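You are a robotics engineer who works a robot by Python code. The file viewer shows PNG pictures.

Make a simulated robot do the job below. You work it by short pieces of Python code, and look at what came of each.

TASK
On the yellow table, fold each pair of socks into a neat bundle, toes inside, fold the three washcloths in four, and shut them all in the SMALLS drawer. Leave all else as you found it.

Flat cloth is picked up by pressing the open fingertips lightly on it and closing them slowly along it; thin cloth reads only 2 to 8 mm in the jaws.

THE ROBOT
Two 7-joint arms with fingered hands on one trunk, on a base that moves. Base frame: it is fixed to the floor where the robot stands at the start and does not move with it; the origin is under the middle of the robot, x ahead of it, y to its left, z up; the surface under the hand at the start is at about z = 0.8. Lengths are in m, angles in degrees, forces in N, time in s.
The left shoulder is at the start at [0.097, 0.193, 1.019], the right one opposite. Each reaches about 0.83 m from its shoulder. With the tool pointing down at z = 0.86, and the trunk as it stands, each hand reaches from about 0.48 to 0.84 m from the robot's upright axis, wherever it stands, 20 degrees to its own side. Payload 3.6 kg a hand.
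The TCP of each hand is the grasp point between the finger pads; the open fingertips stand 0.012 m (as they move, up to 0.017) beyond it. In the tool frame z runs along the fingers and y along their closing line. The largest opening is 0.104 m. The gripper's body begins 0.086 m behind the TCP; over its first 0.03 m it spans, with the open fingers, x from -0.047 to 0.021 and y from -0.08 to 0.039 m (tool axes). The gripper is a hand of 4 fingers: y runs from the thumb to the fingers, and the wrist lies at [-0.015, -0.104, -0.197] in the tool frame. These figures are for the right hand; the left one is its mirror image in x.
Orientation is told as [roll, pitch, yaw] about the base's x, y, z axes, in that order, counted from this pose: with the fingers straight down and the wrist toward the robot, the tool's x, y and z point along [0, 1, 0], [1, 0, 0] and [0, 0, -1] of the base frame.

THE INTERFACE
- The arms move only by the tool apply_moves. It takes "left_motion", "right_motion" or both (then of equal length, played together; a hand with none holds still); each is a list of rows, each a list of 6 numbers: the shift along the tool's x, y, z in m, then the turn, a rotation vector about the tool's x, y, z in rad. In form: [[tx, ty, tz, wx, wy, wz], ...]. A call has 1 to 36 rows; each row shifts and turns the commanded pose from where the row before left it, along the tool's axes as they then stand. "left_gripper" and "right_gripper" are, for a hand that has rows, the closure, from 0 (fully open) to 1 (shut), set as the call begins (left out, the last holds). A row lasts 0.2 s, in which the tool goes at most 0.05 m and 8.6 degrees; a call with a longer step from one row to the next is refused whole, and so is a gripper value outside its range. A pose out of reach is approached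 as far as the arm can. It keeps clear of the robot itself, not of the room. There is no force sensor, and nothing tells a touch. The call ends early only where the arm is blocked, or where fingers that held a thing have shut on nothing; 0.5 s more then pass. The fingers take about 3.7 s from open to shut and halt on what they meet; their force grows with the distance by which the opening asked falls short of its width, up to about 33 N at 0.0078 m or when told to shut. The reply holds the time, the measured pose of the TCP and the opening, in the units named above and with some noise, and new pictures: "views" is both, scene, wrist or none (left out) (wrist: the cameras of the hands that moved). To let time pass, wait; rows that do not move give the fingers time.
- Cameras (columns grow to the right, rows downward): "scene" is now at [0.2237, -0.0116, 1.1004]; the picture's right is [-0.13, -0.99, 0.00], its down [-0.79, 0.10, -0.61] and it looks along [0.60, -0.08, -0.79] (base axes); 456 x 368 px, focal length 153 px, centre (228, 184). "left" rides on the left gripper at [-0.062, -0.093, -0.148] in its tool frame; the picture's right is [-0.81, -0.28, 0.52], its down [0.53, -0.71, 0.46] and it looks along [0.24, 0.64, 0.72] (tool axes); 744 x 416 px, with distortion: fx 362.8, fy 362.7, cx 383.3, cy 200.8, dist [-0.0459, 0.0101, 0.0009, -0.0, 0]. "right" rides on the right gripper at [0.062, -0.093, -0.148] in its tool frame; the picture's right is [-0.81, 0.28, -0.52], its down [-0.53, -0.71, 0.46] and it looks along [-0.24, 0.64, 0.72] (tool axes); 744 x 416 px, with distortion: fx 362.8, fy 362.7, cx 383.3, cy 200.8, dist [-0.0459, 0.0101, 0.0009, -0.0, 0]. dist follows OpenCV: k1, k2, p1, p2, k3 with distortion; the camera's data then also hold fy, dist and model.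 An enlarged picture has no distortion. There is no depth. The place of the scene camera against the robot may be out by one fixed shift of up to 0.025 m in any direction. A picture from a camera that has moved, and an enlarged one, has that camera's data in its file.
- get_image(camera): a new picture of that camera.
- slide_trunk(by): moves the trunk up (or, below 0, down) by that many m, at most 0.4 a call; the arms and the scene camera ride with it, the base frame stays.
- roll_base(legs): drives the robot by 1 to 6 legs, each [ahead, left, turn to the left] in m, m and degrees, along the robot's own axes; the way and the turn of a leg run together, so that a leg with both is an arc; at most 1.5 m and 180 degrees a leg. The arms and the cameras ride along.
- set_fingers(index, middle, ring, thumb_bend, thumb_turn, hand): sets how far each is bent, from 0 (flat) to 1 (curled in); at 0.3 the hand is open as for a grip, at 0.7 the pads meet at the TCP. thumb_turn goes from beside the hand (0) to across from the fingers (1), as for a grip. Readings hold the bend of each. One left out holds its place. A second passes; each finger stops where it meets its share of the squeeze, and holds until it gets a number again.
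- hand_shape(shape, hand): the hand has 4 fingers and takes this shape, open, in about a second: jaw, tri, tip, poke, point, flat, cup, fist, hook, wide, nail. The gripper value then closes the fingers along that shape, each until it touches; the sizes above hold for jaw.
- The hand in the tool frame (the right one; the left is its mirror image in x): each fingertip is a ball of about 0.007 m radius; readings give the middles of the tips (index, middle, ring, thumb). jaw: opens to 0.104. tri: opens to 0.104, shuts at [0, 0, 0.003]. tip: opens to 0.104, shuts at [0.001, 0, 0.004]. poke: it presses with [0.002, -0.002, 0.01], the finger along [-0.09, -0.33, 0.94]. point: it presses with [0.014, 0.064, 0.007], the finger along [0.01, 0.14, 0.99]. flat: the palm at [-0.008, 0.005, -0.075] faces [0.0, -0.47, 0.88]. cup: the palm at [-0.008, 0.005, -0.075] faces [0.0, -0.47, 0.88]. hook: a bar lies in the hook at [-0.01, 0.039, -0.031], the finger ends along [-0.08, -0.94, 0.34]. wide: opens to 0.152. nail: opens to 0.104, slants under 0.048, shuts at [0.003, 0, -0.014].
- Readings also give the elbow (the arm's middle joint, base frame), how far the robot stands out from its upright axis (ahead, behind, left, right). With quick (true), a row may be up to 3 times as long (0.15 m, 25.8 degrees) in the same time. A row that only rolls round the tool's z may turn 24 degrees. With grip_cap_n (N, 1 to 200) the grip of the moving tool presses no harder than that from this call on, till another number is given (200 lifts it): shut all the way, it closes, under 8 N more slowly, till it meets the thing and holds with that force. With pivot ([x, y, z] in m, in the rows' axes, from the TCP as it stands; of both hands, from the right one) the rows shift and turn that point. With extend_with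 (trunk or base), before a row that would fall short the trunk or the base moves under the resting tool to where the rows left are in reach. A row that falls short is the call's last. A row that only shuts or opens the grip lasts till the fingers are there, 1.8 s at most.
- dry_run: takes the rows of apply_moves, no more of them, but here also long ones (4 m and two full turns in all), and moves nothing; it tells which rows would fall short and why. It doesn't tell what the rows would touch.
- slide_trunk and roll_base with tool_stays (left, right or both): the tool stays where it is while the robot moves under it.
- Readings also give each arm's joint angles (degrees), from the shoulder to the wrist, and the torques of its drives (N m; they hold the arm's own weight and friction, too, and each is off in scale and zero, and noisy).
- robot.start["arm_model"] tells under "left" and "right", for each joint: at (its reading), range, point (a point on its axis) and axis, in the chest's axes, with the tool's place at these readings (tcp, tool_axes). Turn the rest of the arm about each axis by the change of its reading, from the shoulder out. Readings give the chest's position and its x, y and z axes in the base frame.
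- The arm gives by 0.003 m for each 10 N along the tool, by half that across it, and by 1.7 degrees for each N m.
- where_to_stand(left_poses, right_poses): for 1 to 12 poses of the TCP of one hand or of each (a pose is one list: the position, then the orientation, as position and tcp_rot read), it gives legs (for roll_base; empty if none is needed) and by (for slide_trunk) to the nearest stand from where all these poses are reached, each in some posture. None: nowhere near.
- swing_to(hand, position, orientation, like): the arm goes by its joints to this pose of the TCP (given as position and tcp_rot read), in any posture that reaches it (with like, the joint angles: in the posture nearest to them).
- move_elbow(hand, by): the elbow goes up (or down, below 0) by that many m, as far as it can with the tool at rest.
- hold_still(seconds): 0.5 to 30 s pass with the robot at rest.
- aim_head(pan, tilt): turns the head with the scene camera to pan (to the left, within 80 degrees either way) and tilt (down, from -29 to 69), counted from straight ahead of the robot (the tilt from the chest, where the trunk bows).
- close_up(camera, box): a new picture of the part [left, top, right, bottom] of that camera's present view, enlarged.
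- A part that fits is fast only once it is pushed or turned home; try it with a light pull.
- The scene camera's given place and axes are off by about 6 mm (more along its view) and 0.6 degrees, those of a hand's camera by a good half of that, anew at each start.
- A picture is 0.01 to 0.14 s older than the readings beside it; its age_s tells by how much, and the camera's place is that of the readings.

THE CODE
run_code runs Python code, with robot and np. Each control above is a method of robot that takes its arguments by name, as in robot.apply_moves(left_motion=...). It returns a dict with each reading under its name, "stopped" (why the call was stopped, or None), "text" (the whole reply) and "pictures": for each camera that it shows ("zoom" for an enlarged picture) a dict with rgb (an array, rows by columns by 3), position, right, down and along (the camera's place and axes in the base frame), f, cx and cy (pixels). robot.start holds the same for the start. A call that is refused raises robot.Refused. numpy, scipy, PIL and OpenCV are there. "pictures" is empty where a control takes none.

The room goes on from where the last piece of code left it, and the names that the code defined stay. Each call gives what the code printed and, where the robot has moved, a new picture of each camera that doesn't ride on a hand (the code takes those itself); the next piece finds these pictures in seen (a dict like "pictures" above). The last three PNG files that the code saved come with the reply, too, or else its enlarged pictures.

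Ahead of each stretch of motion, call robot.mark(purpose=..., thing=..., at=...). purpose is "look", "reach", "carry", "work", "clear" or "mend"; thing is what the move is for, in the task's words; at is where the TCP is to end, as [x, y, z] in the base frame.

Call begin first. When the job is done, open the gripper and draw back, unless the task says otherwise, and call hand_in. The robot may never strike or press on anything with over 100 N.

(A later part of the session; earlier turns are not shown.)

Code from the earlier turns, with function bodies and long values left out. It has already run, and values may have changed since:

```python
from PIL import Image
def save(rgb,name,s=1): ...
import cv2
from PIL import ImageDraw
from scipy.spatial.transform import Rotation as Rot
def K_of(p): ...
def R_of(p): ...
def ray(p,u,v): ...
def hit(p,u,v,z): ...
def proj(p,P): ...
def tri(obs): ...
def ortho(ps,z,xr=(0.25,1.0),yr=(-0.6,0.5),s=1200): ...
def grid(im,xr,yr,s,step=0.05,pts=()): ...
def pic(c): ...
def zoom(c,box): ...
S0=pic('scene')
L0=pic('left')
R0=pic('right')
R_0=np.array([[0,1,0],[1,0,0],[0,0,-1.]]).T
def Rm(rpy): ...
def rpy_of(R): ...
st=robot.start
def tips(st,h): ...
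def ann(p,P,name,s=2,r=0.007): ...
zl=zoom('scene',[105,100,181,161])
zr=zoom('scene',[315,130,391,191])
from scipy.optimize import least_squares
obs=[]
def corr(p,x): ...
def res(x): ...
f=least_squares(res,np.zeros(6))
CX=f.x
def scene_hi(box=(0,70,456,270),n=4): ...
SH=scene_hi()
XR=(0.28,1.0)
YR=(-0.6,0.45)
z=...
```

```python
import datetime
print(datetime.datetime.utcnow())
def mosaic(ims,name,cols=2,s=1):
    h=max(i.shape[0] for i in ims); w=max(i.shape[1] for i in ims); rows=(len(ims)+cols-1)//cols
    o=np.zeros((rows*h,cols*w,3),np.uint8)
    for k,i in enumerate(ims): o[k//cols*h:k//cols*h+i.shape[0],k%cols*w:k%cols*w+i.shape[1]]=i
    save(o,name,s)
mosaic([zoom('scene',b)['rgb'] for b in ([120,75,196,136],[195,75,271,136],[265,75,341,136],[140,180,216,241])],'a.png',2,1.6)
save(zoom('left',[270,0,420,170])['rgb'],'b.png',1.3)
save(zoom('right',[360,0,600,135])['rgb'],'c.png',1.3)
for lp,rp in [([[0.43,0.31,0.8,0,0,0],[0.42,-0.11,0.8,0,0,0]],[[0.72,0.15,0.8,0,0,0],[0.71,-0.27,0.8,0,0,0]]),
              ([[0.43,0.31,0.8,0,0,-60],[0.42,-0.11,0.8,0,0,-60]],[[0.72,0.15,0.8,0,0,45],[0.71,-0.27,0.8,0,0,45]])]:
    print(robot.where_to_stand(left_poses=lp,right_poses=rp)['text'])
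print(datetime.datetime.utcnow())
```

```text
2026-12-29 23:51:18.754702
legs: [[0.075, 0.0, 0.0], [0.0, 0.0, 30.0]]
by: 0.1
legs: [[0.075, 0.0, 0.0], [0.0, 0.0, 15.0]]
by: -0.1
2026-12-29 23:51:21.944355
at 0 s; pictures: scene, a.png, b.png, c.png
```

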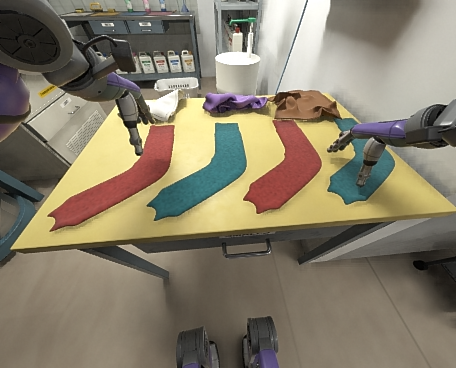

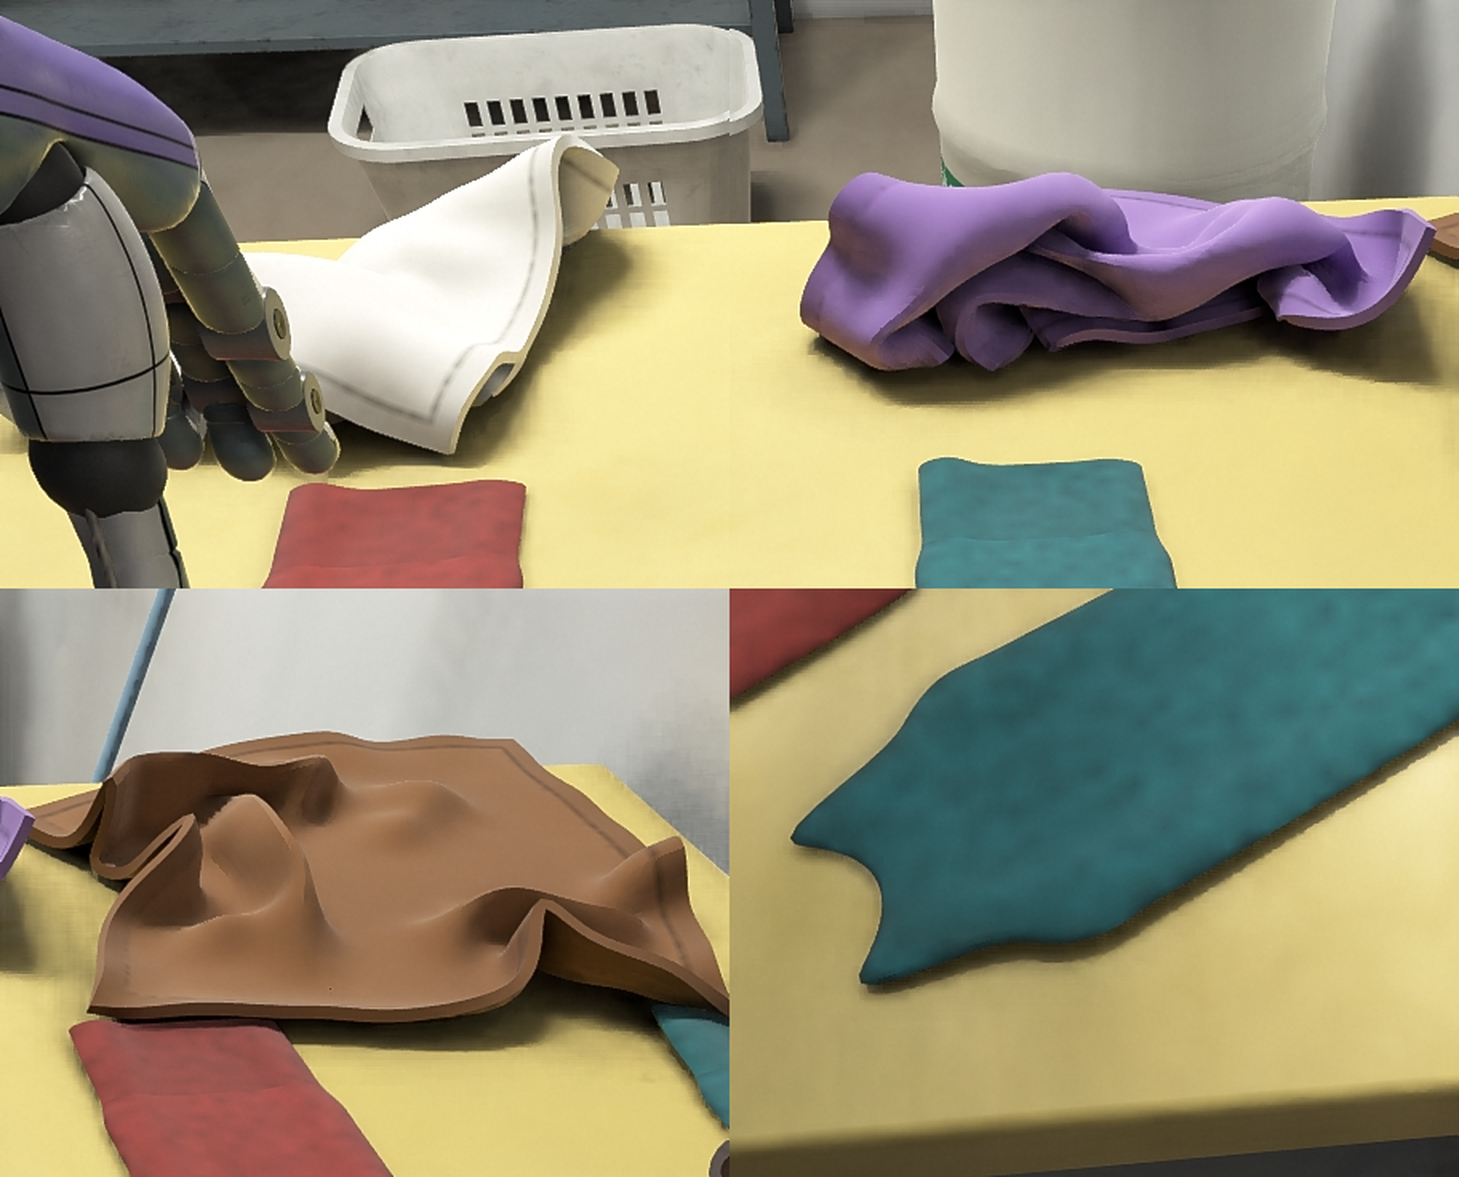

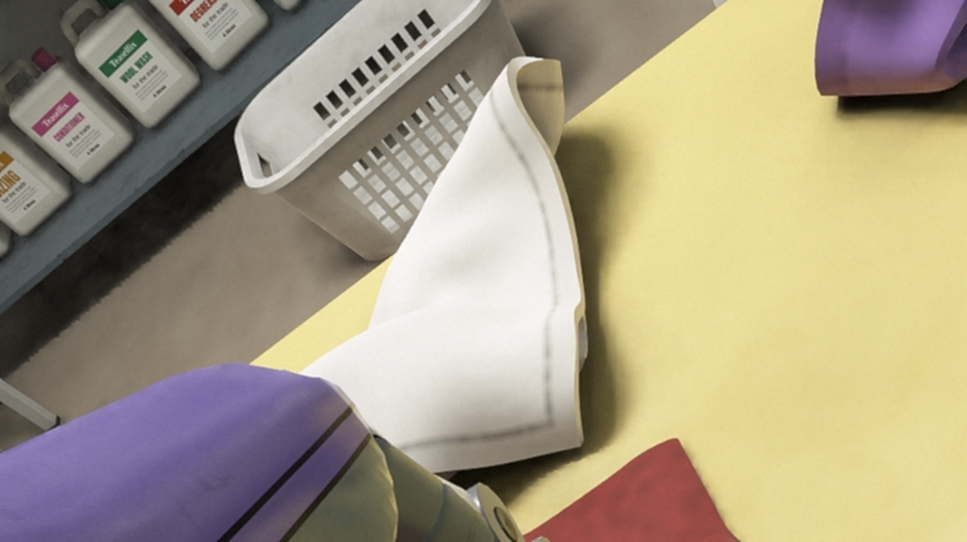

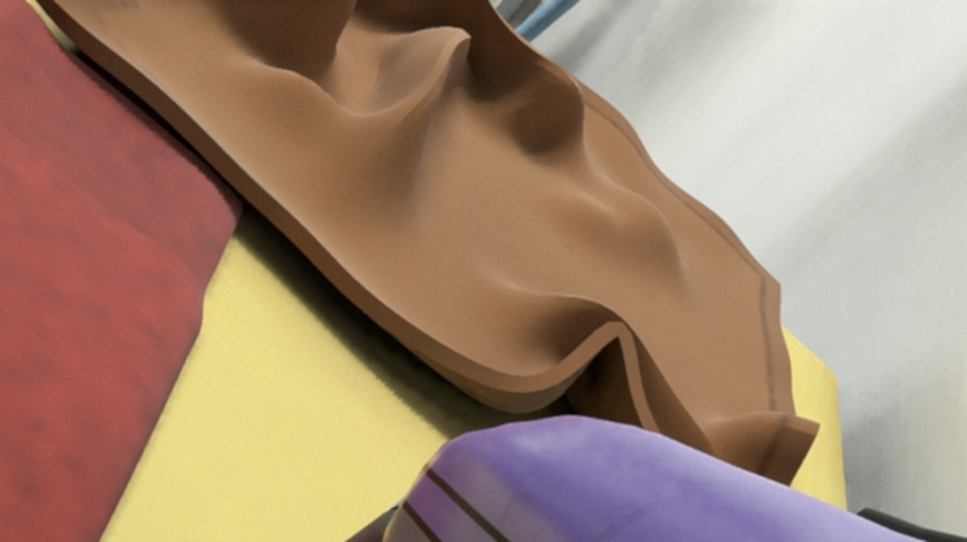

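```python
Sc=corr(S0,CX)
for n,uv in [('wall-floor',(310,263)),('wall-floor2',(400,254)),('wf3',(455,243)),('caster',(420,267)),('leg R',(300,263)),('leg L',(167,278)),('chair',(2,264)),('feet',(195,330)),('feet',(262,320))]:
    print(n,hit(Sc,*uv,0).round(3))
AM=robot.start['arm_model']
def fk(h,q):
    m=AM[h]; T=np.eye(4); pts=[]
    for i in range(7):
        a=np.array(m['axis'][i]); a=a/np.linalg.norm(a); p=np.array(m['point'][i])
        pts.append(T[:3,:3]@p+T[:3,3])
        R=cv2.Rodrigues(a*np.radians(q[i]-m['at'][i]))[0]; Ti=np.eye(4); Ti[:3,:3]=R; Ti[:3,3]=p-R@p
        T=T@Ti
    return T[:3,:3]@np.array(m['tcp'])+T[:3,3], T[:3,:3]@np.array(m['tool_axes']).T, np.array(pts)
def fkJ(h,q):
    m=AM[h]; Rr=np.eye(3); t=np.zeros(3); pts=[]; axs=[]
    for i in range(7):
        a=np.array(m['axis'][i]); a=a/np.linalg.norm(a); p=np.array(m['point'][i])
        pts.append(Rr@p+t); axs.append(Rr@a)
        R=cv2.Rodrigues(a*np.radians(q[i]-m['at'][i]))[0]
        t=Rr@(p-R@p)+t; Rr=Rr@R
    P=Rr@np.array(m['tcp'])+t; pts=np.array(pts); axs=np.array(axs)
    J=np.vstack([np.cross(axs,P-pts).T,axs.T])
    return P,Rr@np.array(m['tool_axes']).T,J,pts
def chest(st): return np.array(st['chest position']),np.array(st['chest axes']).T
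def ik(h,P,R,ch,q0,it=80,mg=2):
    c,C=ch; Pd=C.T@(np.array(P)-c); Rd=C.T@R
    rg=np.array(AM[h]['range']); lo=rg[:,0]+mg; hi=rg[:,1]-mg; q=np.array(q0,float)
    for k in range(it):
        p,r,J,pts=fkJ(h,q)
        e=np.r_[Pd-p,0.25*cv2.Rodrigues(Rd@r.T)[0].ravel()]
        if np.linalg.norm(e)<5e-4: break
        J=J.copy(); J[3:]*=0.25; w=np.ones(7)
        for _ in range(3):
            Jw=J*w; dq=w*(Jw.T@np.linalg.solve(Jw@Jw.T+4e-4*np.eye(6),e))
            bad=((q<=lo+1e-6)&(dq<0))|((q>=hi-1e-6)&(dq>0))
            if not bad.any(): break
            w[bad]=0
        dq=np.degrees(dq); dq*=min(1,20/max(1e-9,np.abs(dq).max())); q=np.clip(q+dq,lo,hi)
    return q,np.linalg.norm(e),pts@C.T+c
qn={'left':np.array([40,60,-10,110,50,-70,40.]),'right':np.array([40,60,-10,110,50,-70,40.])}
ch=chest(st)
for dz in [0,0.12,0.25]:
  for yaw in [0,45,90]:
    print('right dz',dz,'yaw',yaw)
    for x in np.arange(0.9,0.3,-0.1):
        s='%.2f '%x
        for y in np.arange(0.4,-0.61,-0.1):
            q,e,pts=ik('right',[x,y,0.81],Rm([0,0,yaw]),(ch[0]+[0,0,dz],ch[1]),qn['right'],it=50)
            s+=' %3d'%q[3] if e<2e-3 else '   .'
        print(s)
```

```text
wall-floor [ 0.352 -0.564  0.   ]
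wall-floor2 [ 0.327 -1.186  0.   ]
wf3 [ 0.343 -1.623  0.   ]
caster [ 0.241 -1.252  0.   ]
leg R [ 0.36  -0.499  0.   ]
leg L [0.384 0.351 0.   ]
chair [0.599 1.424 0.   ]
feet [0.125 0.178 0.   ]
feet [ 0.12  -0.182  0.   ]
right dz 0 yaw 0
0.90    .   .   .   .   .   .   .   .   .   .   .
0.80    .   .   .   .   .  11  24   .   .   .   .
0.70    .   .   .  48  68  77  79  74  61  30   .
0.60    .   .  59  83  98 106 108 103  92  74  42
0.50    .   .  85 106 120 129 131 126 114  97  73
0.40    .   . 101 122 138   .   .   . 131 113  89
0.30    .   .   . 132   .   .   .   .   . 123  99
right dz 0 yaw 45
0.90    .   .   .   .   .   .   .   .   .   .   .
0.80    .   .   .   .   .   .   .   .   .   .   .
0.70    .   .   .  43  59  64  60  47   .   .   .
0.60    .   .  65  83  93  97  94  85  68  35   .
0.50    .  67  92 108 118 122 119 110  95  72  26
0.40    .  87 110 127 139   . 140 130 113  91  60
0.30    .   . 122 142   .   .   .   . 126 103  75
right dz 0 yaw 90
0.90    .   .   .   .   .   .   .   .   .   .   .
0.80    .   .   .   .   .   .   .   .   .   .   .
0.70    .   .   .   .   .   .   .   .   .   .   .
0.60    .   .  31  59  69  72  68  54  11   .   .
0.50    .  49  76  92 100 103  99  89  71  37   .
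0.40    .  78 100 115 124 127 123 112  95  71  17
0.30    .  95 117 134   .   .   . 130 112  89  56
right dz 0.12 yaw 0
0.90    .   .   .   .   .   .   .   .   .   .   .
0.80    .   .   .   .   .   .   .   .   .   .   .
0.70    .   .   .  38  61  71  73  68  53   .   .
0.60    .   .  52  78  92 101 102  98  87  68  29
0.50    .   .  79 100 115 123 125 120 109  92  66
0.40    .   .  95 116 132 142   . 138 125 107  84
0.30    .   . 105 126   .   .   .   . 136 117  93
right dz 0.12 yaw 45
0.90    .   .   .   .   .   .   .   .   .   .   .
0.80    .   .   .   .   .   .   .   .   .   .   .
0.70    .   .   .  31  51  56  52  36   .   .   .
0.60    .   .  58  77  88  91  89  79  62  11   .
0.50    .  60  86 102 113 116 114 104  89  66   .
0.40    .  81 104 121 132 137 134 123 108  86  53
0.30    .  94 117 135   .   .   . 137 120  98  68
right dz 0.12 yaw 90
0.90    .   .   .   .   .   .   .   .   .   .   .
0.80    .   .   .   .   .   .   .   .   .   .   .
0.70    .   .   .   .   .   .   .   .   .   .   .
0.60    .   .   .  51  63  66  61  46   .   .   .
0.50    .   .  70  86  95  97  93  83  64  20   .
0.40    .  72  94 110 118 121 117 106  90  65   .
0.30    .  90 111 127 138 141 136 124 107  84  48
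right dz 0.25 yaw 0
0.90    .   .   .   .   .   .   .   .   .   .   .
0.80    .   .   .   .   .   .   .   .   .   .   .
0.70    .   .   .   .  34  50  52  45   .   .   .
0.60    .   .   .  58  76  84  86  81  69  45   .
0.50    .   .  60  84  98 106 108 104  93  75  43
0.40    .   .  78 100 114 123 125 120 108  91  66
0.30    .   .  88 109 124 133 135 130 118 101  76
right dz 0.25 yaw 45
0.90    .   .   .   .   .   .   .   .   .   .   .
0.80    .   .   .   .   .   .   .   .   .   .   .
0.70    .   .   .   .   .  22   .   .   .   .   .
0.60    .   .  26  58  70  74  72  61  35   .   .
0.50    .   .  68  86  96 100  97  88  72  42   .
0.40    .  63  88 105 115 119 116 107  91  68   .
0.30    .  77 100 117 128 132 129 119 103  82  46
right dz 0.25 yaw 90
0.90    .   .   .   .   .   .   .   .   .   .   .
0.80    .   .   .   .   .   .   .   .   .   .   .
0.70    .   .   .   .   .   .   .   .   .   .   .
0.60    .   .   .   .  37  42  34   .   .   .   .
0.50    .   .  48  68  78  81  77  65  40   .   .
0.40    .  51  78  93 102 104 101  90  73  41   .
0.30    .  73  95 110 119 122 118 107  91  66   .
at 0 s; pictures: none, as the robot has not moved
```

```python
robot.mark(purpose='reach',thing='red sock',at=[0.47,-0.34,0.945])
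st=robot.slide_trunk(by=0.12); print(st['text'])
S1=corr(pic('scene'),CX); L1=pic('left'); R1=pic('right'); print(S1['position'],S1['along'])
save(S1['rgb'],'a.png',3)
SH1=scene_hi((40,90,456,300))
save(grid(ortho(SH1,0.8,XR,YR,1300),XR,YR,1300),'b.png')
mosaic([L1['rgb'],R1['rgb']],'c.png',1,1.3)
```

```text
t: 2.0
left_position: [0.5656, 0.1387, 1.0104]
left_tcp_rot: [-0.1, 0.0, 0.0]
left_grip_width: 0.1036
left_shape: jaw
left_bend: [0.3, 0.3, 0.3, 0.3, 0.97]
left_fingertips: [[-0.0068, 0.0581, 0.0028], [0.0111, 0.0586, 0.0032], [0.0278, 0.0596, 0.0005], [-0.0001, -0.0589, 0.0015]]
left_joint angles: [94.0, 32.0, -39.4, 109.7, 42.9, -107.1, 45.9]
left_joint torques: [14.22, 0.09, 5.76, 3.41, -0.5, 0.46, 0.23]
left_elbow: [0.332, 0.342, 1.03]
right_position: [0.4726, -0.3391, 0.9439]
right_tcp_rot: [0.0, 0.1, 0.0]
right_grip_width: 0.1037
right_shape: jaw
right_bend: [0.3, 0.3, 0.3, 0.3, 0.97]
right_fingertips: [[0.0062, 0.058, 0.003], [-0.0109, 0.0586, 0.0043], [-0.0275, 0.0588, -0.0002], [0.0002, -0.0595, 0.0019]]
right_joint angles: [12.7, 99.0, 14.7, 124.0, 69.2, -54.1, 46.4]
right_joint torques: [8.49, 10.04, 7.26, -1.48, -0.28, 0.42, -0.06]
right_elbow: [0.121, -0.5, 1.177]
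trunk travel left (down, up): [-0.366, 0.17]
robot x, y, heading: [-0.003, -0.0008, -0.1]
stands out: [0.64, 0.27, 0.42, 0.57]
chest position: [0.0594, 0.0, 1.1428]
chest axes: [[0.86, 0.0, -0.5102], [0.0, 1.0, 0.0], [0.5102, 0.0, 0.86]]
head pan, tilt: [-7.2, 52.5]
[ 0.21510333 -0.0137197   1.22324962] [ 0.58959192 -0.07365494 -0.80433776]
at 2 s; pictures: scene, a.png, b.png, c.png
```

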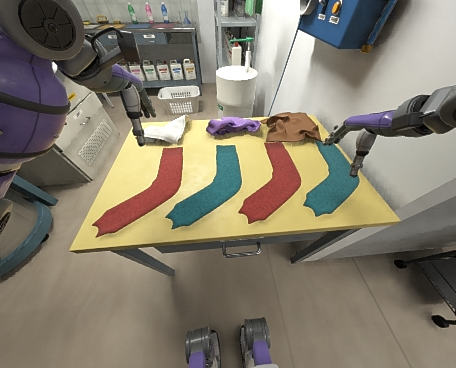

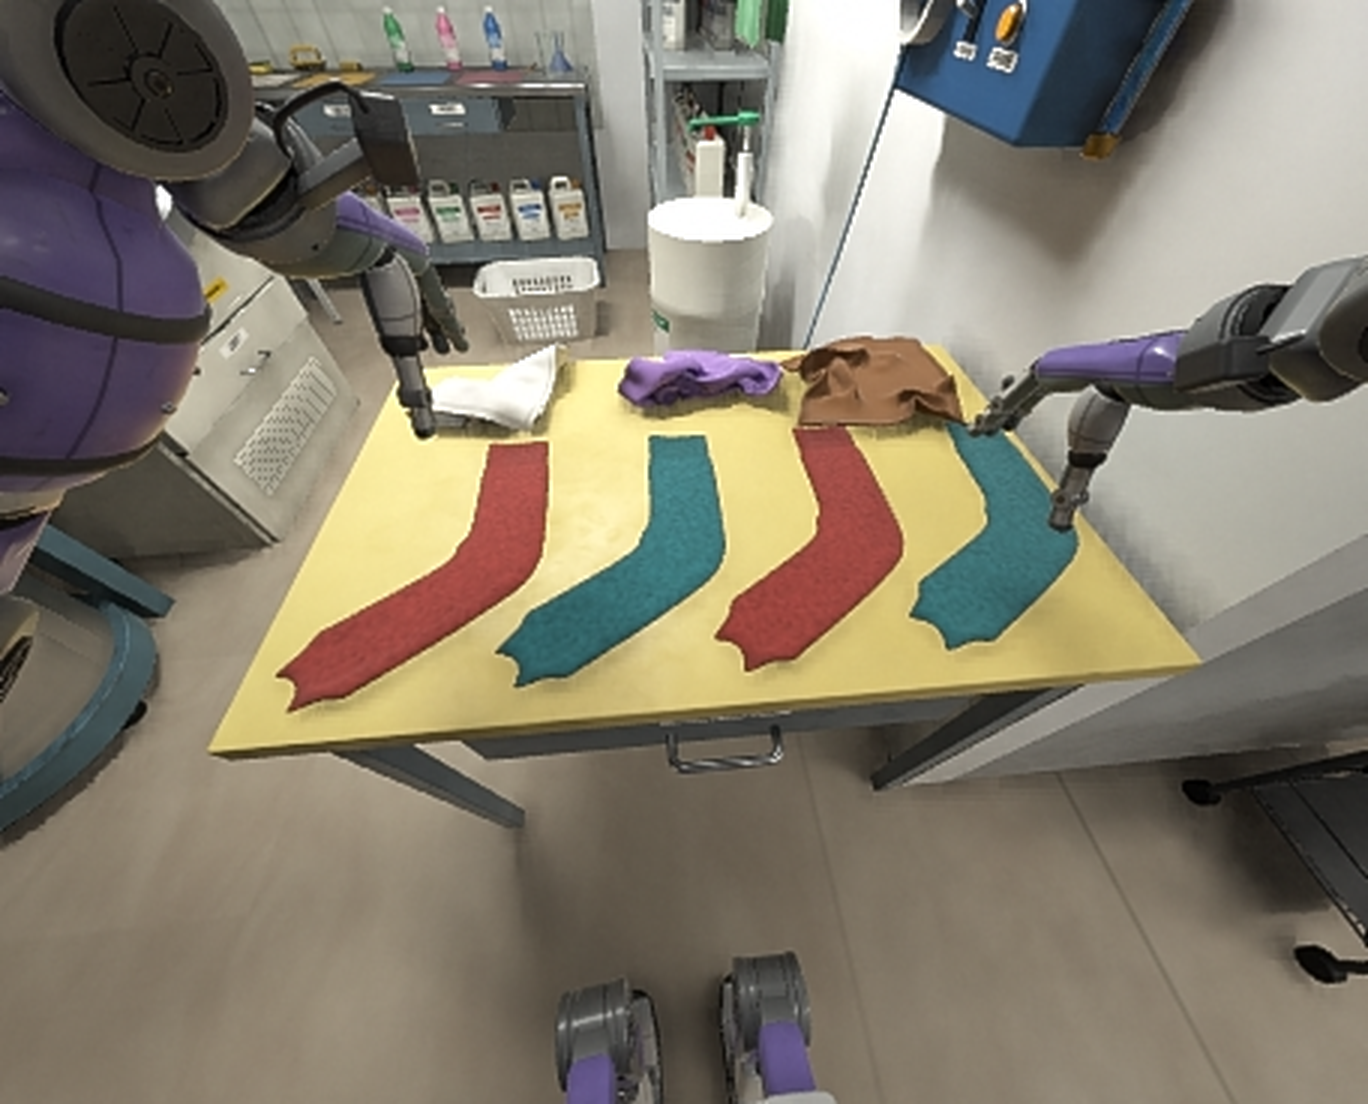

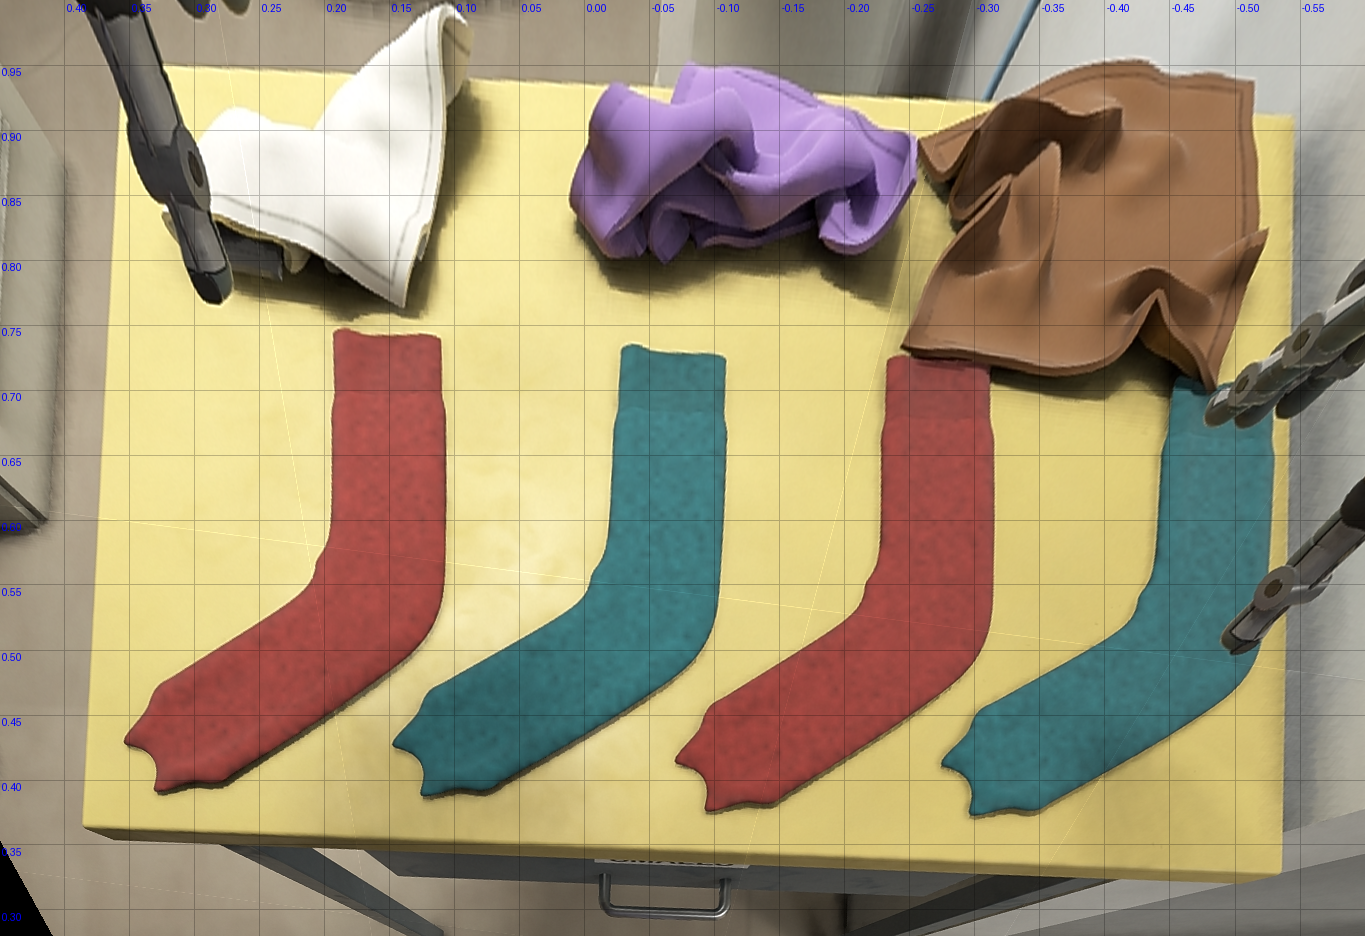

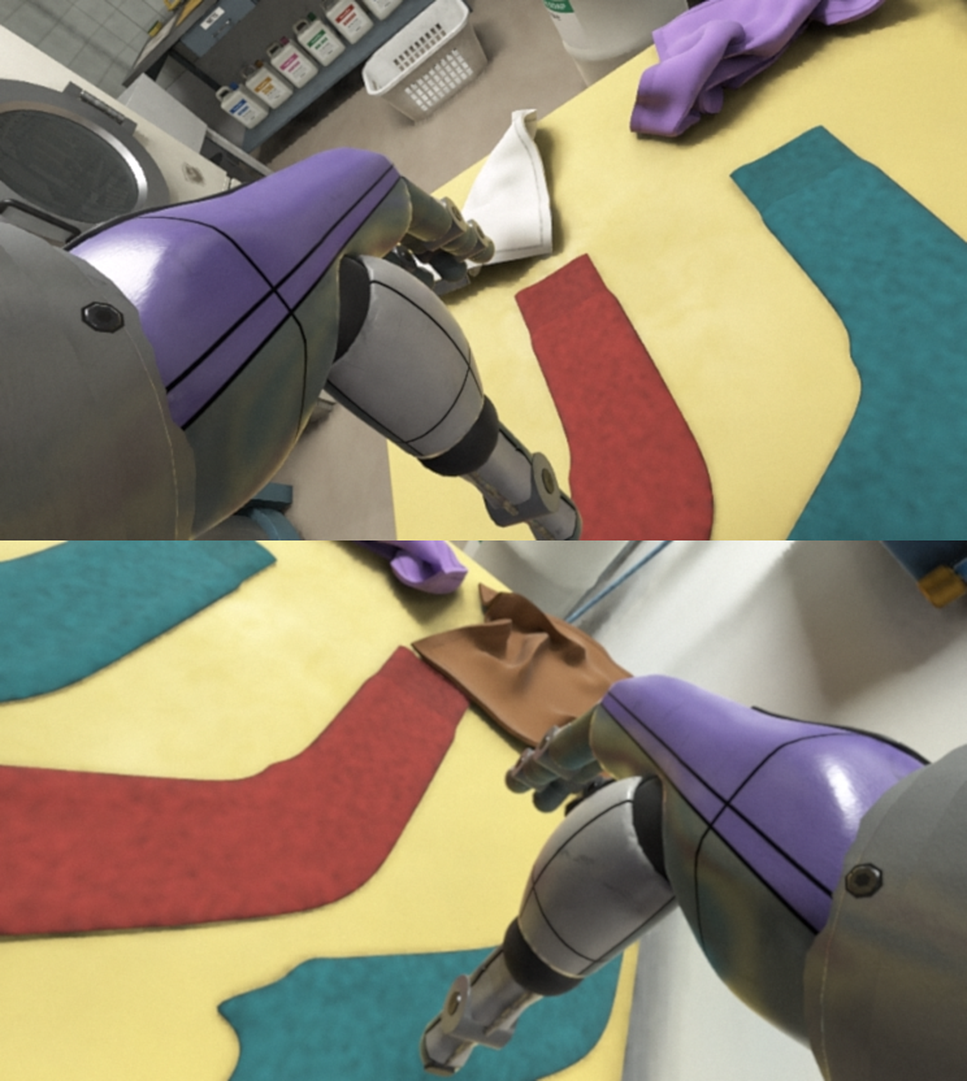

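```python
print('brass',tri([(S1,1100/3,150/3),(R1,940/1.3,50/1.3)]))
print('box corner ray',[ (S1['position']+ray(S1,1025/3,145/3)*t).round(3) for t in (0.5,0.6,0.7)])
for n,uv in [('wall corner floor',(925/3,780/3)),('wall floor',(1180/3,772/3)),('caster',(1200/3,800/3)),('caster2',(1320/3,970/3)),('cart L',(135/3,715/3)),('machine',(272/3,545/3))]:
    print(n,hit(S1,*uv,0).round(3))
from scipy.spatial.transform import Slerp
from scipy.interpolate import CubicSpline,PchipInterpolator
CMD={}
def sync(r=None,hands=('left','right')):
    global st
    if r is not None: st=r
    for h in hands: CMD[h]=(np.array(st[h+'_position'],float),Rm(st[h+'_tcp_rot']))
sync(st)
def asR(o): 
    o=np.array(o,float); return o if o.shape==(3,3) else Rm(o)
def dense(h,wps,start=None,smooth=True):
    P0,R0_=start or CMD[h]
    Ps=[P0]; Rs=[R0_]
    for w in wps:
        if isinstance(w,tuple): Ps.append(np.array(w[0],float)); Rs.append(asR(w[1]))
        else: Ps.append(np.array(w,float)); Rs.append(None)
    Ps=np.array(Ps)
    if Rs[-1] is None: Rs[-1]=[r for r in Rs if r is not None][-1]
    d=np.linalg.norm(np.diff(Ps,axis=0),axis=1)+1e-4
    return Ps,Rs,d
def plan(L=None,R=None,v=0.035,w=7.0,n=None,smooth=True,ease=True,start=None):
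    D={h:dense(h,x,None if start is None else start[h]) for h,x in (('left',L),('right',R)) if x is not None}
    same=len(D)==2 and len(L)==len(R)
    out={}; U=np.linspace(0,1,401); cur={}
    for h,(Ps,Rs,d) in D.items():
        if same: d=np.maximum(D['left'][2],D['right'][2])
        t=np.r_[0,np.cumsum(d)]/d.sum(); t[-1]=1
        f=PchipInterpolator(t,Ps) if smooth and len(t)>2 else (lambda u,t=t,Ps=Ps: np.stack([np.interp(u,t,Ps[:,k]) for k in range(3)],-1))
        idx=[i for i,r in enumerate(Rs) if r is not None]
        sl=Slerp(t[idx],Rot.from_matrix(np.array([Rs[i] for i in idx])))
        cur[h]=(f,sl)
    cost=np.zeros(400)
    for h,(f,sl) in cur.items():
        r=sl(U); cost=np.maximum(cost,np.maximum(np.linalg.norm(np.diff(f(U),axis=0),axis=1)/v,np.degrees((r[:-1].inv()*r[1:]).magnitude())/w))
    cost+=1e-9; C=np.r_[0,np.cumsum(cost)]
    N=n or max(1,int(np.ceil(C[-1]+(1.0 if ease and C[-1]>2.5 else 0))))
    wts=np.ones(N)
    if ease and N>=4: wts[0]=0.6; wts[-1]=0.4
    u=np.clip(np.interp(np.cumsum(wts)/wts.sum()*C[-1],C,U),0,1)
    for h,(f,sl) in cur.items(): out[h]=list(zip(f(u),sl(u).as_matrix()))
    return out
def rows_of(h,poses,start=None):
    P,R=start or CMD[h]; rows=[]
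    for p,r in poses:
        rows.append([float(x) for x in np.r_[R.T@(p-P),Rot.from_matrix(R.T@r).as_rotvec()]]); P,R=p,r
    return rows
def brief(r):
    s='t %.1f'%r['t']+(' STOPPED: '+str(r['stopped']) if r['stopped'] else '')
    for h in ('left','right'):
        s+='\n  %s p %s rot %s w %.4f err %s q %s'%(h[0],r[h+'_position'],r[h+'_tcp_rot'],r[h+'_grip_width'],np.round((np.array(r[h+'_position'])-CMD[h][0])*1000,1),np.round(r[h+'_joint angles']).astype(int))
    print(s)
def play(pl,gl=None,gr=None,quiet=False,**kw):
    global st
    N=len(next(iter(pl.values())))
    for a in range(0,N,36):
        args={h+'_motion':rows_of(h,p[a:a+36]) for h,p in pl.items()}
        if a==0:
            if gl is not None: args['left_gripper']=gl
            if gr is not None: args['right_gripper']=gr
        st=robot.apply_moves(**args,**kw)
        for h,p in pl.items(): CMD[h]=p[a:a+36][-1]
        if st['stopped']:
            brief(st); print(st['text'][:600]); sync(st,list(pl)); raise RuntimeError('stopped')
    if not quiet: brief(st)
    return st
def go(L=None,R=None,gl=None,gr=None,v=0.035,w=7.0,n=None,smooth=True,ease=True,quiet=False,**kw):
    return play(plan(L,R,v,w,n,smooth,ease),gl,gr,quiet,**kw)
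def dry(L=None,R=None,v=0.09,w=15):
    pl=plan(L,R,v,w,ease=False)
    r=robot.dry_run(**{h+'_motion':rows_of(h,p) for h,p in pl.items()}); print(len(next(iter(pl.values()))),'rows:',r['text']); return r
for bx,by in [(0,0),(0.05,0),(0.08,0.05)]:
    o=np.array([bx,by,0]); print('base',bx,by)
    dry(L=[(np.array([0.425,-0.12,0.87])-o,[0,0,-60]),np.array([0.425,-0.12,0.81])-o,np.array([0.425,-0.12,0.98])-o,np.array([0.44,0.2,0.98])-o,np.array([0.44,0.30,0.81])-o],
    R=[(np.array([0.69,-0.27,0.87])-o,[0,0,0]),np.array([0.69,-0.27,0.81])-o,np.array([0.69,-0.27,0.98])-o,np.array([0.69,0.05,0.98])-o,(np.array([0.705,0.15,0.81])-o,[0,-20,10])])
```

```text
brass (array([ 0.77781905, -0.52512508,  1.08803765]), [np.float64(0.002187283680527906), np.float64(0.0021872836805277643)])
box corner ray [array([ 0.609, -0.309,  1.132]), array([ 0.687, -0.367,  1.114]), array([ 0.766, -0.426,  1.096])]
wall corner floor [ 0.356 -0.618  0.   ]
wall floor [ 0.294 -1.244  0.   ]
caster [ 0.233 -1.244  0.   ]
caster2 [-0.068 -1.244  0.   ]
cart L [0.767 1.374 0.   ]
machine [1.317 1.243 0.   ]
base 0 0
13 rows: right hand would fall short: row 10, 11, 12, 13 (row 10: joint 2 at its end (1 is at the shoulder); short by 0.087 m and 2.0 degrees; another posture of the arm reaches the last pose; with extend_with the robot looks for a place from which the rows are in reach)
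left fingertips at the last pose, as now bent (base frame): [[0.463, 0.247, 0.808], [0.479, 0.255, 0.807], [0.494, 0.263, 0.811], [0.41, 0.352, 0.809]]
right fingertips at the last pose, as now bent (base frame): [[0.759, 0.166, 0.828], [0.763, 0.149, 0.828], [0.764, 0.132, 0.831], [0.651, 0.14, 0.789]]
base 0.05 0
14 rows: right hand would fall short: row 11, 12, 13, 14 (row 11: joint 2 at its end (1 is at the shoulder); short by 0.062 m and 1.0 degrees; another posture of the arm reaches the last pose; with extend_with the robot looks for a place from which the rows are in reach)
left fingertips at the last pose, as now bent (base frame): [[0.413, 0.247, 0.808], [0.428, 0.255, 0.807], [0.444, 0.263, 0.811], [0.36, 0.352, 0.809]]
right fingertips at the last pose, as now bent (base frame): [[0.709, 0.166, 0.828], [0.713, 0.149, 0.827], [0.715, 0.132, 0.831], [0.601, 0.14, 0.788]]
base 0.08 0.05
14 rows: right hand would fall short: row 12, 13, 14 (row 12: joint 2 at its end (1 is at the shoulder); short by 0.068 m and 3.0 degrees; another posture of the arm reaches the last pose; with extend_with the robot looks for a place from which the rows are in reach)
left fingertips at the last pose, as now bent (base frame): [[0.383, 0.197, 0.808], [0.399, 0.205, 0.807], [0.414, 0.213, 0.811], [0.33, 0.302, 0.809]]
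right fingertips at the last pose, as now bent (base frame): [[0.679, 0.115, 0.828], [0.683, 0.099, 0.827], [0.684, 0.082, 0.831], [0.571, 0.09, 0.789]]
at 2 s; pictures: scene
```

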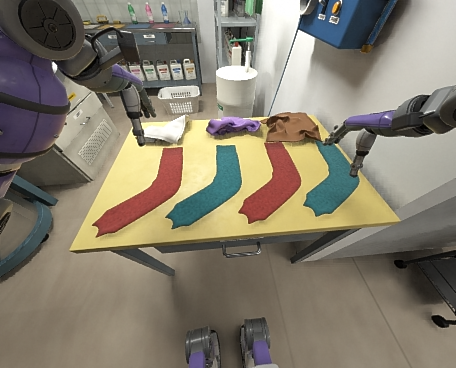

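```python
q,e,pts=ik('right',[0.62,-0.29,0.925],Rm([0,0,0]),chest(st),[65,45,-20,100,50,-80,45]); print(q.round(),e,pts[3])
robot.mark(purpose='reach',thing='red sock (cuff and toe)',at=[0.69,-0.27,0.84])
st=robot.swing_to(hand='right',position=[0.62,-0.29,0.925],orientation=[0,0,0],like=[float(x) for x in q]); sync(st); brief(st)
TZ={}
def logtips(r):
    for h in ('left','right'):
        t=np.array(r[h+'_fingertips']); print('  ',h[0],'w',r[h+'_grip_width'],'tips y',t[:,1],'z',t[:,2],'bend',r[h+'_bend'])
go(L=[[0.48,0.0,0.92],([0.42,-0.112,0.845],[0,0,-58])],R=[[0.67,-0.275,0.88],([0.69,-0.27,0.845],[0,0,0])],gl=0.58,gr=0.58)
logtips(st)
L2=pic('left');R2=pic('right')
mosaic([L2['rgb'],R2['rgb']],'a.png',1,1.4)
save(grid(ortho([L2,R2],0.8,XR,YR,1300)//2+ortho(SH1,0.8,XR,YR,1300)//2,XR,YR,1300),'b.png')
```

```text
[ 81.  45. -31.  94.  45. -84.  24.] 0.0003657309538793854 [ 0.27008028 -0.40258695  1.00344457]
t 4.7
  l p [0.5654, 0.1385, 1.0108] rot [-0.1, 0.0, 0.0] w 0.1036 err [0. 0. 0.] q [  94   32  -40  110   43 -107   46]
  r p [0.62, -0.2901, 0.925] rot [0.2, 0.0, -0.1] w 0.1037 err [0. 0. 0.] q [ 80  44 -30  94  45 -84  24]
t 7.4
  l p [0.42, -0.1116, 0.8441] rot [0.1, 0.1, -58.0] w 0.0418 err [-0.   0.4 -0.9] q [ 80  15 -65 114  41 -80  22]
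  r p [0.6902, -0.2696, 0.8449] rot [-0.2, 0.1, -0.1] w 0.0443 err [ 0.2  0.4 -0.1] q [ 83  32 -35  70  38 -70  17]
   l w 0.0418 tips y [ 0.0286  0.0297  0.03   -0.0287] z [0.0041 0.0038 0.0014 0.0036] bend [0.53, 0.53, 0.53, 0.54, 1.0]
   r w 0.0443 tips y [ 0.0291  0.0292  0.0295 -0.0301] z [ 0.0044  0.004  -0.0002  0.0036] bend [0.53, 0.53, 0.53, 0.53, 1.0]
at 7 s; pictures: scene, a.png, b.png
```

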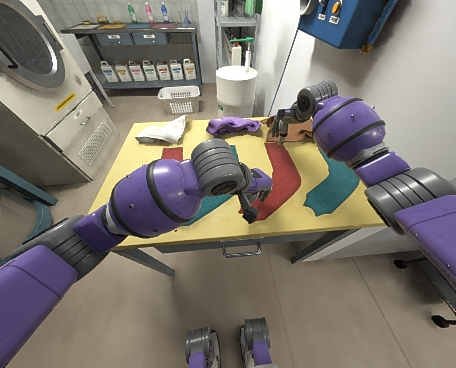

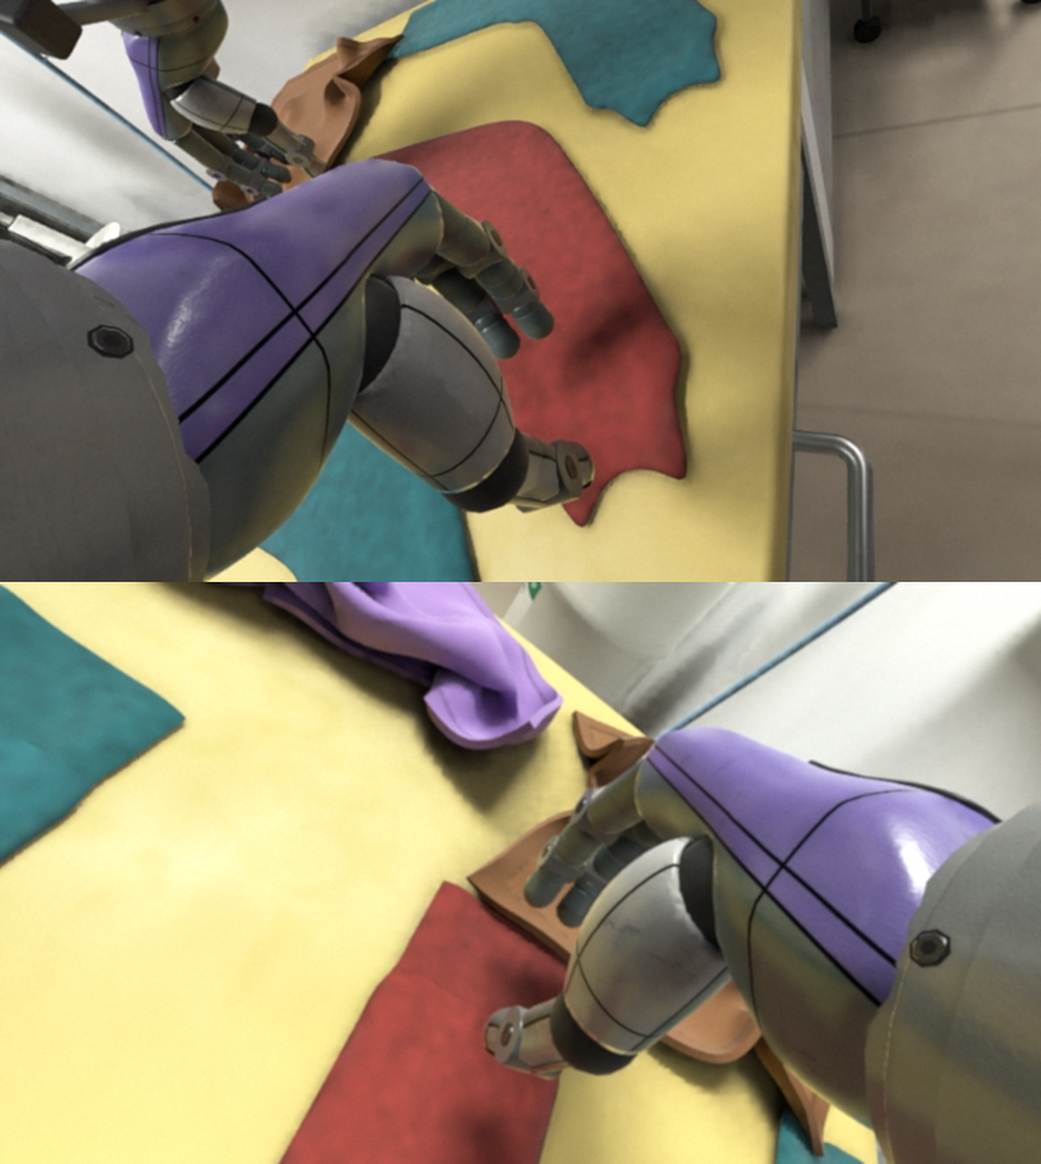

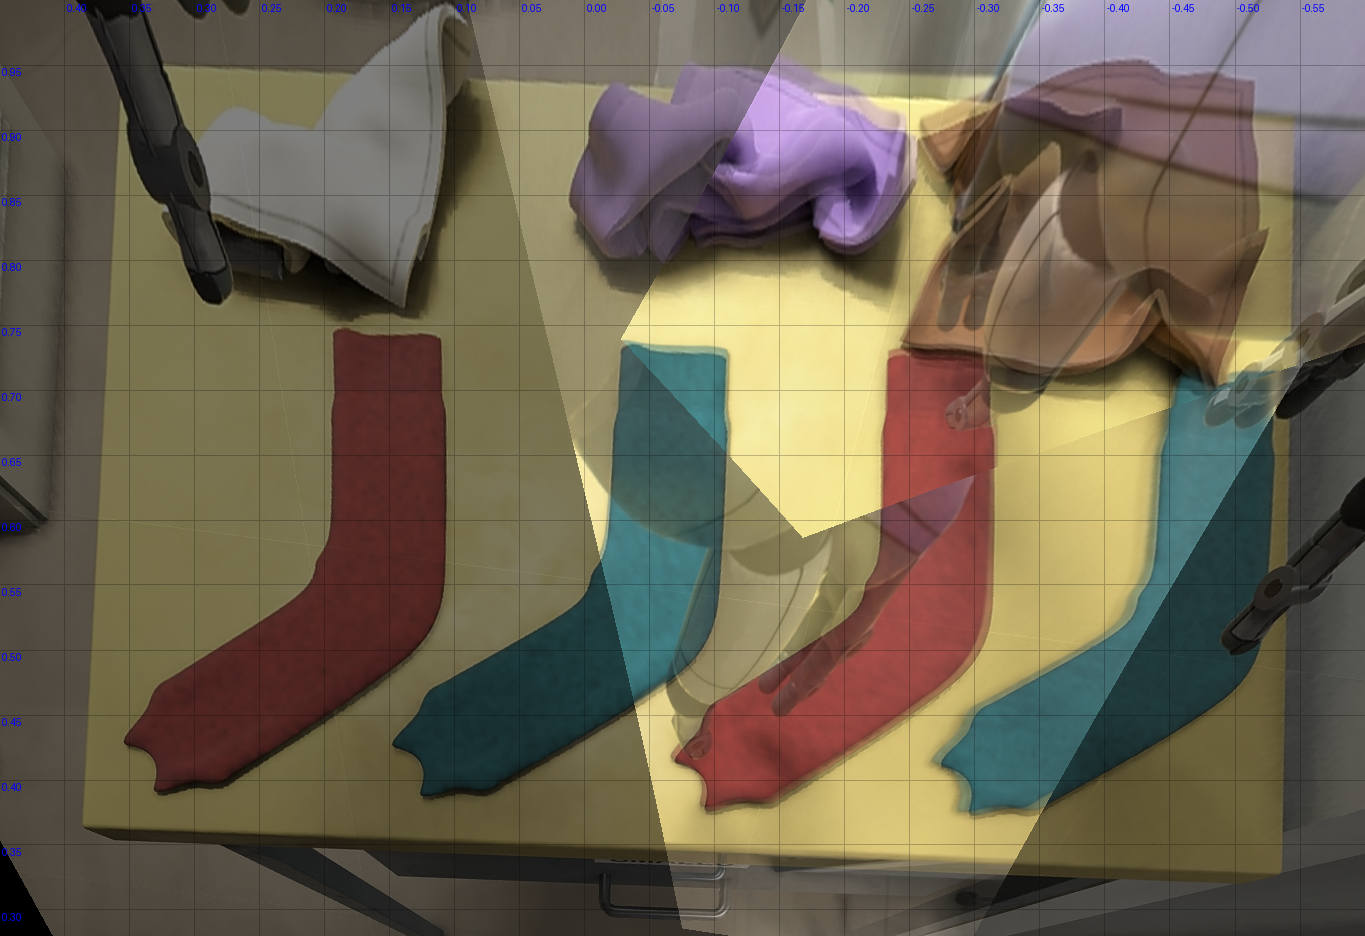

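```python
robot.mark(purpose='reach',thing='red sock',at=[0.683,-0.267,0.812])
go(L=[[0.419,-0.124,0.825],[0.419,-0.124,0.813]],R=[[0.683,-0.267,0.825],[0.683,-0.267,0.813]],n=5)
logtips(st); print(st['left_joint torques'],st['right_joint torques'])
def hands(name='h.png',s=1.3):
    global Lp,Rp
    Lp=pic('left');Rp=pic('right'); mosaic([Lp['rgb'],Rp['rgb']],name,1,s)
def tipzoom(name='t.png',s=1.0):
    mosaic([zoom('left',[260,170,560,400])['rgb'],zoom('right',[206,170,506,400])['rgb']],name,2,s)
tipzoom()
```

```text
t 8.8
  l p [0.4184, -0.1235, 0.8137] rot [0.1, -0.1, -57.9] w 0.0418 err [-0.6  0.5  0.7] q [ 77  14 -68 110  37 -76  22]
  r p [0.6827, -0.2671, 0.8137] rot [-0.3, 0.1, -0.1] w 0.0443 err [-0.3 -0.1  0.7] q [ 80  32 -35  70  36 -67  18]
   l w 0.0418 tips y [ 0.0286  0.0297  0.03   -0.0287] z [0.0041 0.0038 0.0014 0.0036] bend [0.53, 0.53, 0.53, 0.54, 1.0]
   r w 0.0443 tips y [ 0.0291  0.0292  0.0295 -0.0301] z [ 0.0044  0.004  -0.0002  0.0036] bend [0.53, 0.53, 0.53, 0.53, 1.0]
[10.13, -2.57, 4.96, 5.2, -0.23, 0.5, 0.11] [15.78, 3.32, 4.8, 3.53, -0.04, 0.58, -0.05]
at 9 s; pictures: scene, t.png
```

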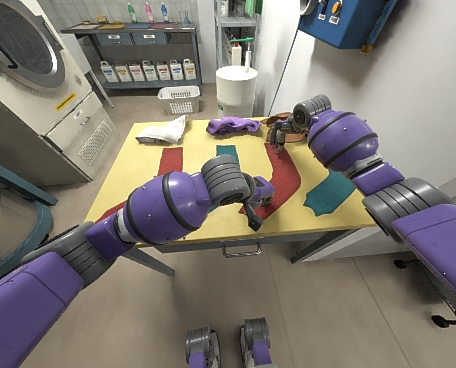

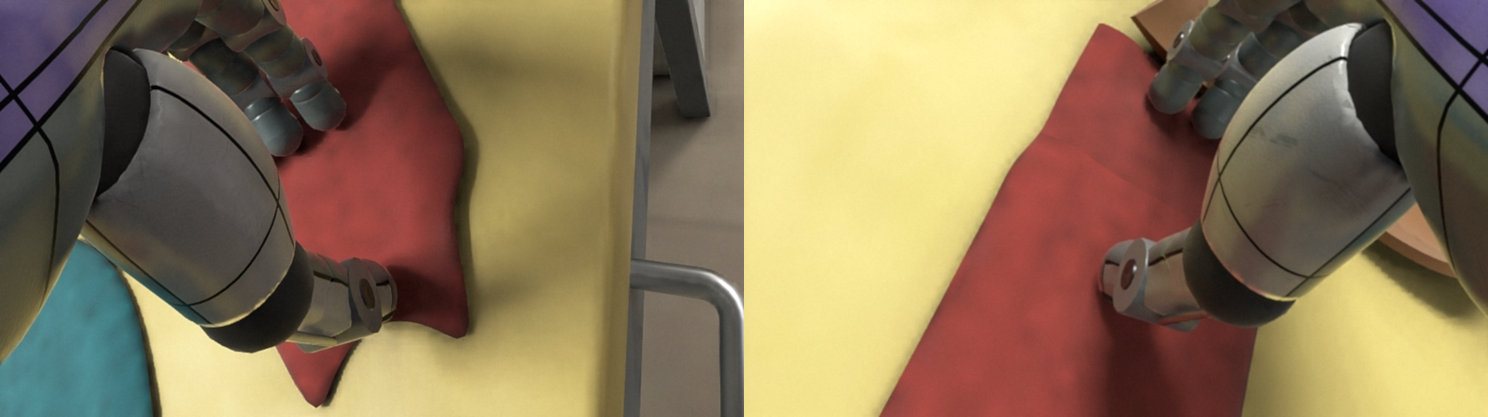

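```python
go(L=[[0.419,-0.124,0.810]],R=[[0.683,-0.267,0.810]],n=1)
logtips(st); print(st['left_joint torques'],st['right_joint torques'])
tipzoom()
```

```text
t 9.3
  l p [0.4184, -0.1235, 0.813] rot [0.1, -0.4, -57.9] w 0.0437 err [-0.6  0.5  3. ] q [ 77  14 -68 110  37 -76  22]
  r p [0.6827, -0.2671, 0.8133] rot [-0.2, -0.1, -0.1] w 0.0444 err [-0.3 -0.1  3.3] q [ 80  32 -35  70  36 -66  18]
   l w 0.0437 tips y [ 0.0291  0.0297  0.03   -0.0287] z [0.0031 0.0038 0.0014 0.0036] bend [0.54, 0.54, 0.53, 0.54, 1.0]
   r w 0.0444 tips y [ 0.0291  0.0292  0.0295 -0.0301] z [ 0.0044  0.004  -0.0002  0.0036] bend [0.54, 0.53, 0.53, 0.53, 1.0]
[9.02, -1.08, 3.75, 4.26, 0.04, -0.24, 0.06] [13.79, 2.27, 3.59, 2.52, -0.04, 0.1, -0.07]
at 9 s; pictures: scene, t.png
```

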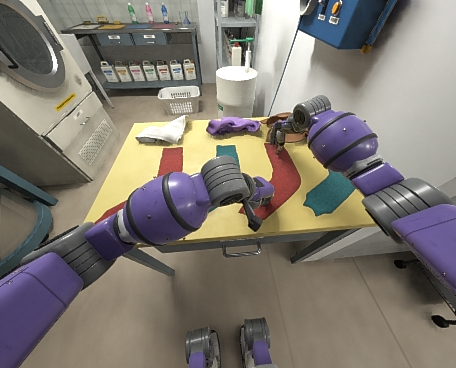

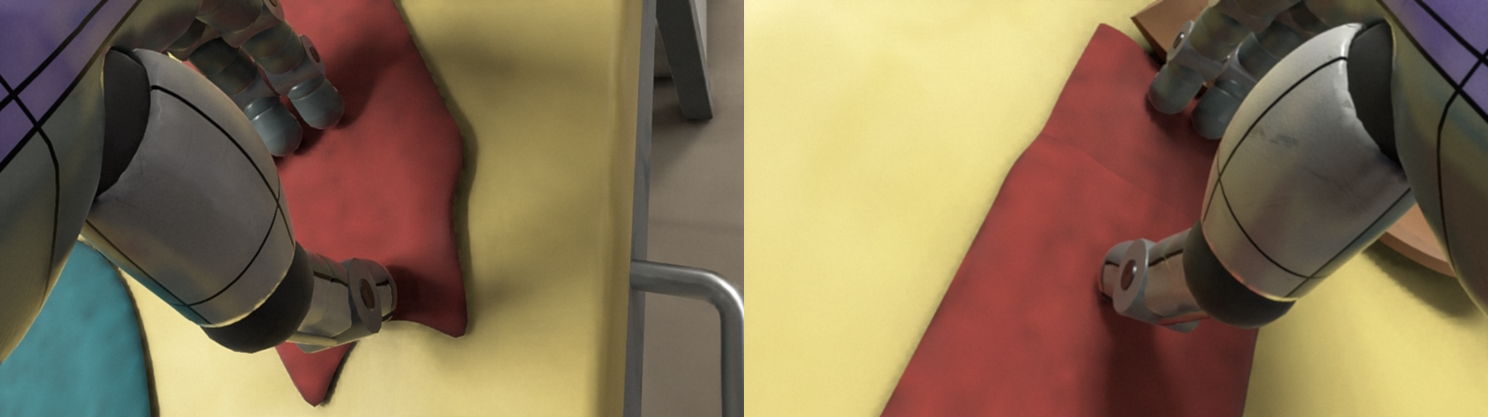

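```python
robot.mark(purpose='work',thing='red sock: pinch',at=[0.683,-0.267,0.812])
go(L=[[0.419,-0.124,0.8115]],R=[[0.683,-0.267,0.8115]],n=9,gl=1,gr=1)
logtips(st)
tipzoom()
```

```text
t 13.6
  l p [0.4195, -0.123, 0.8141] rot [0.2, -0.3, -57.9] w 0.0000 err [0.5 1.  2.6] q [ 77  14 -67 110  37 -76  22]
  r p [0.6825, -0.2668, 0.8142] rot [-0.2, 0.1, -0.1] w 0.0000 err [-0.5  0.2  2.7] q [ 80  32 -35  70  36 -67  18]
   l w 0.0 tips y [ 0.0091  0.0061 -0.0007 -0.0042] z [0.0056 0.0045 0.0014 0.0044] bend [0.68, 0.7, 0.72, 0.7, 1.0]
   r w 0.0 tips y [ 0.0027  0.0024  0.0004 -0.0123] z [0.0037 0.0036 0.0011 0.0031] bend [0.7, 0.71, 0.71, 0.68, 1.0]
at 14 s; pictures: scene, t.png
```

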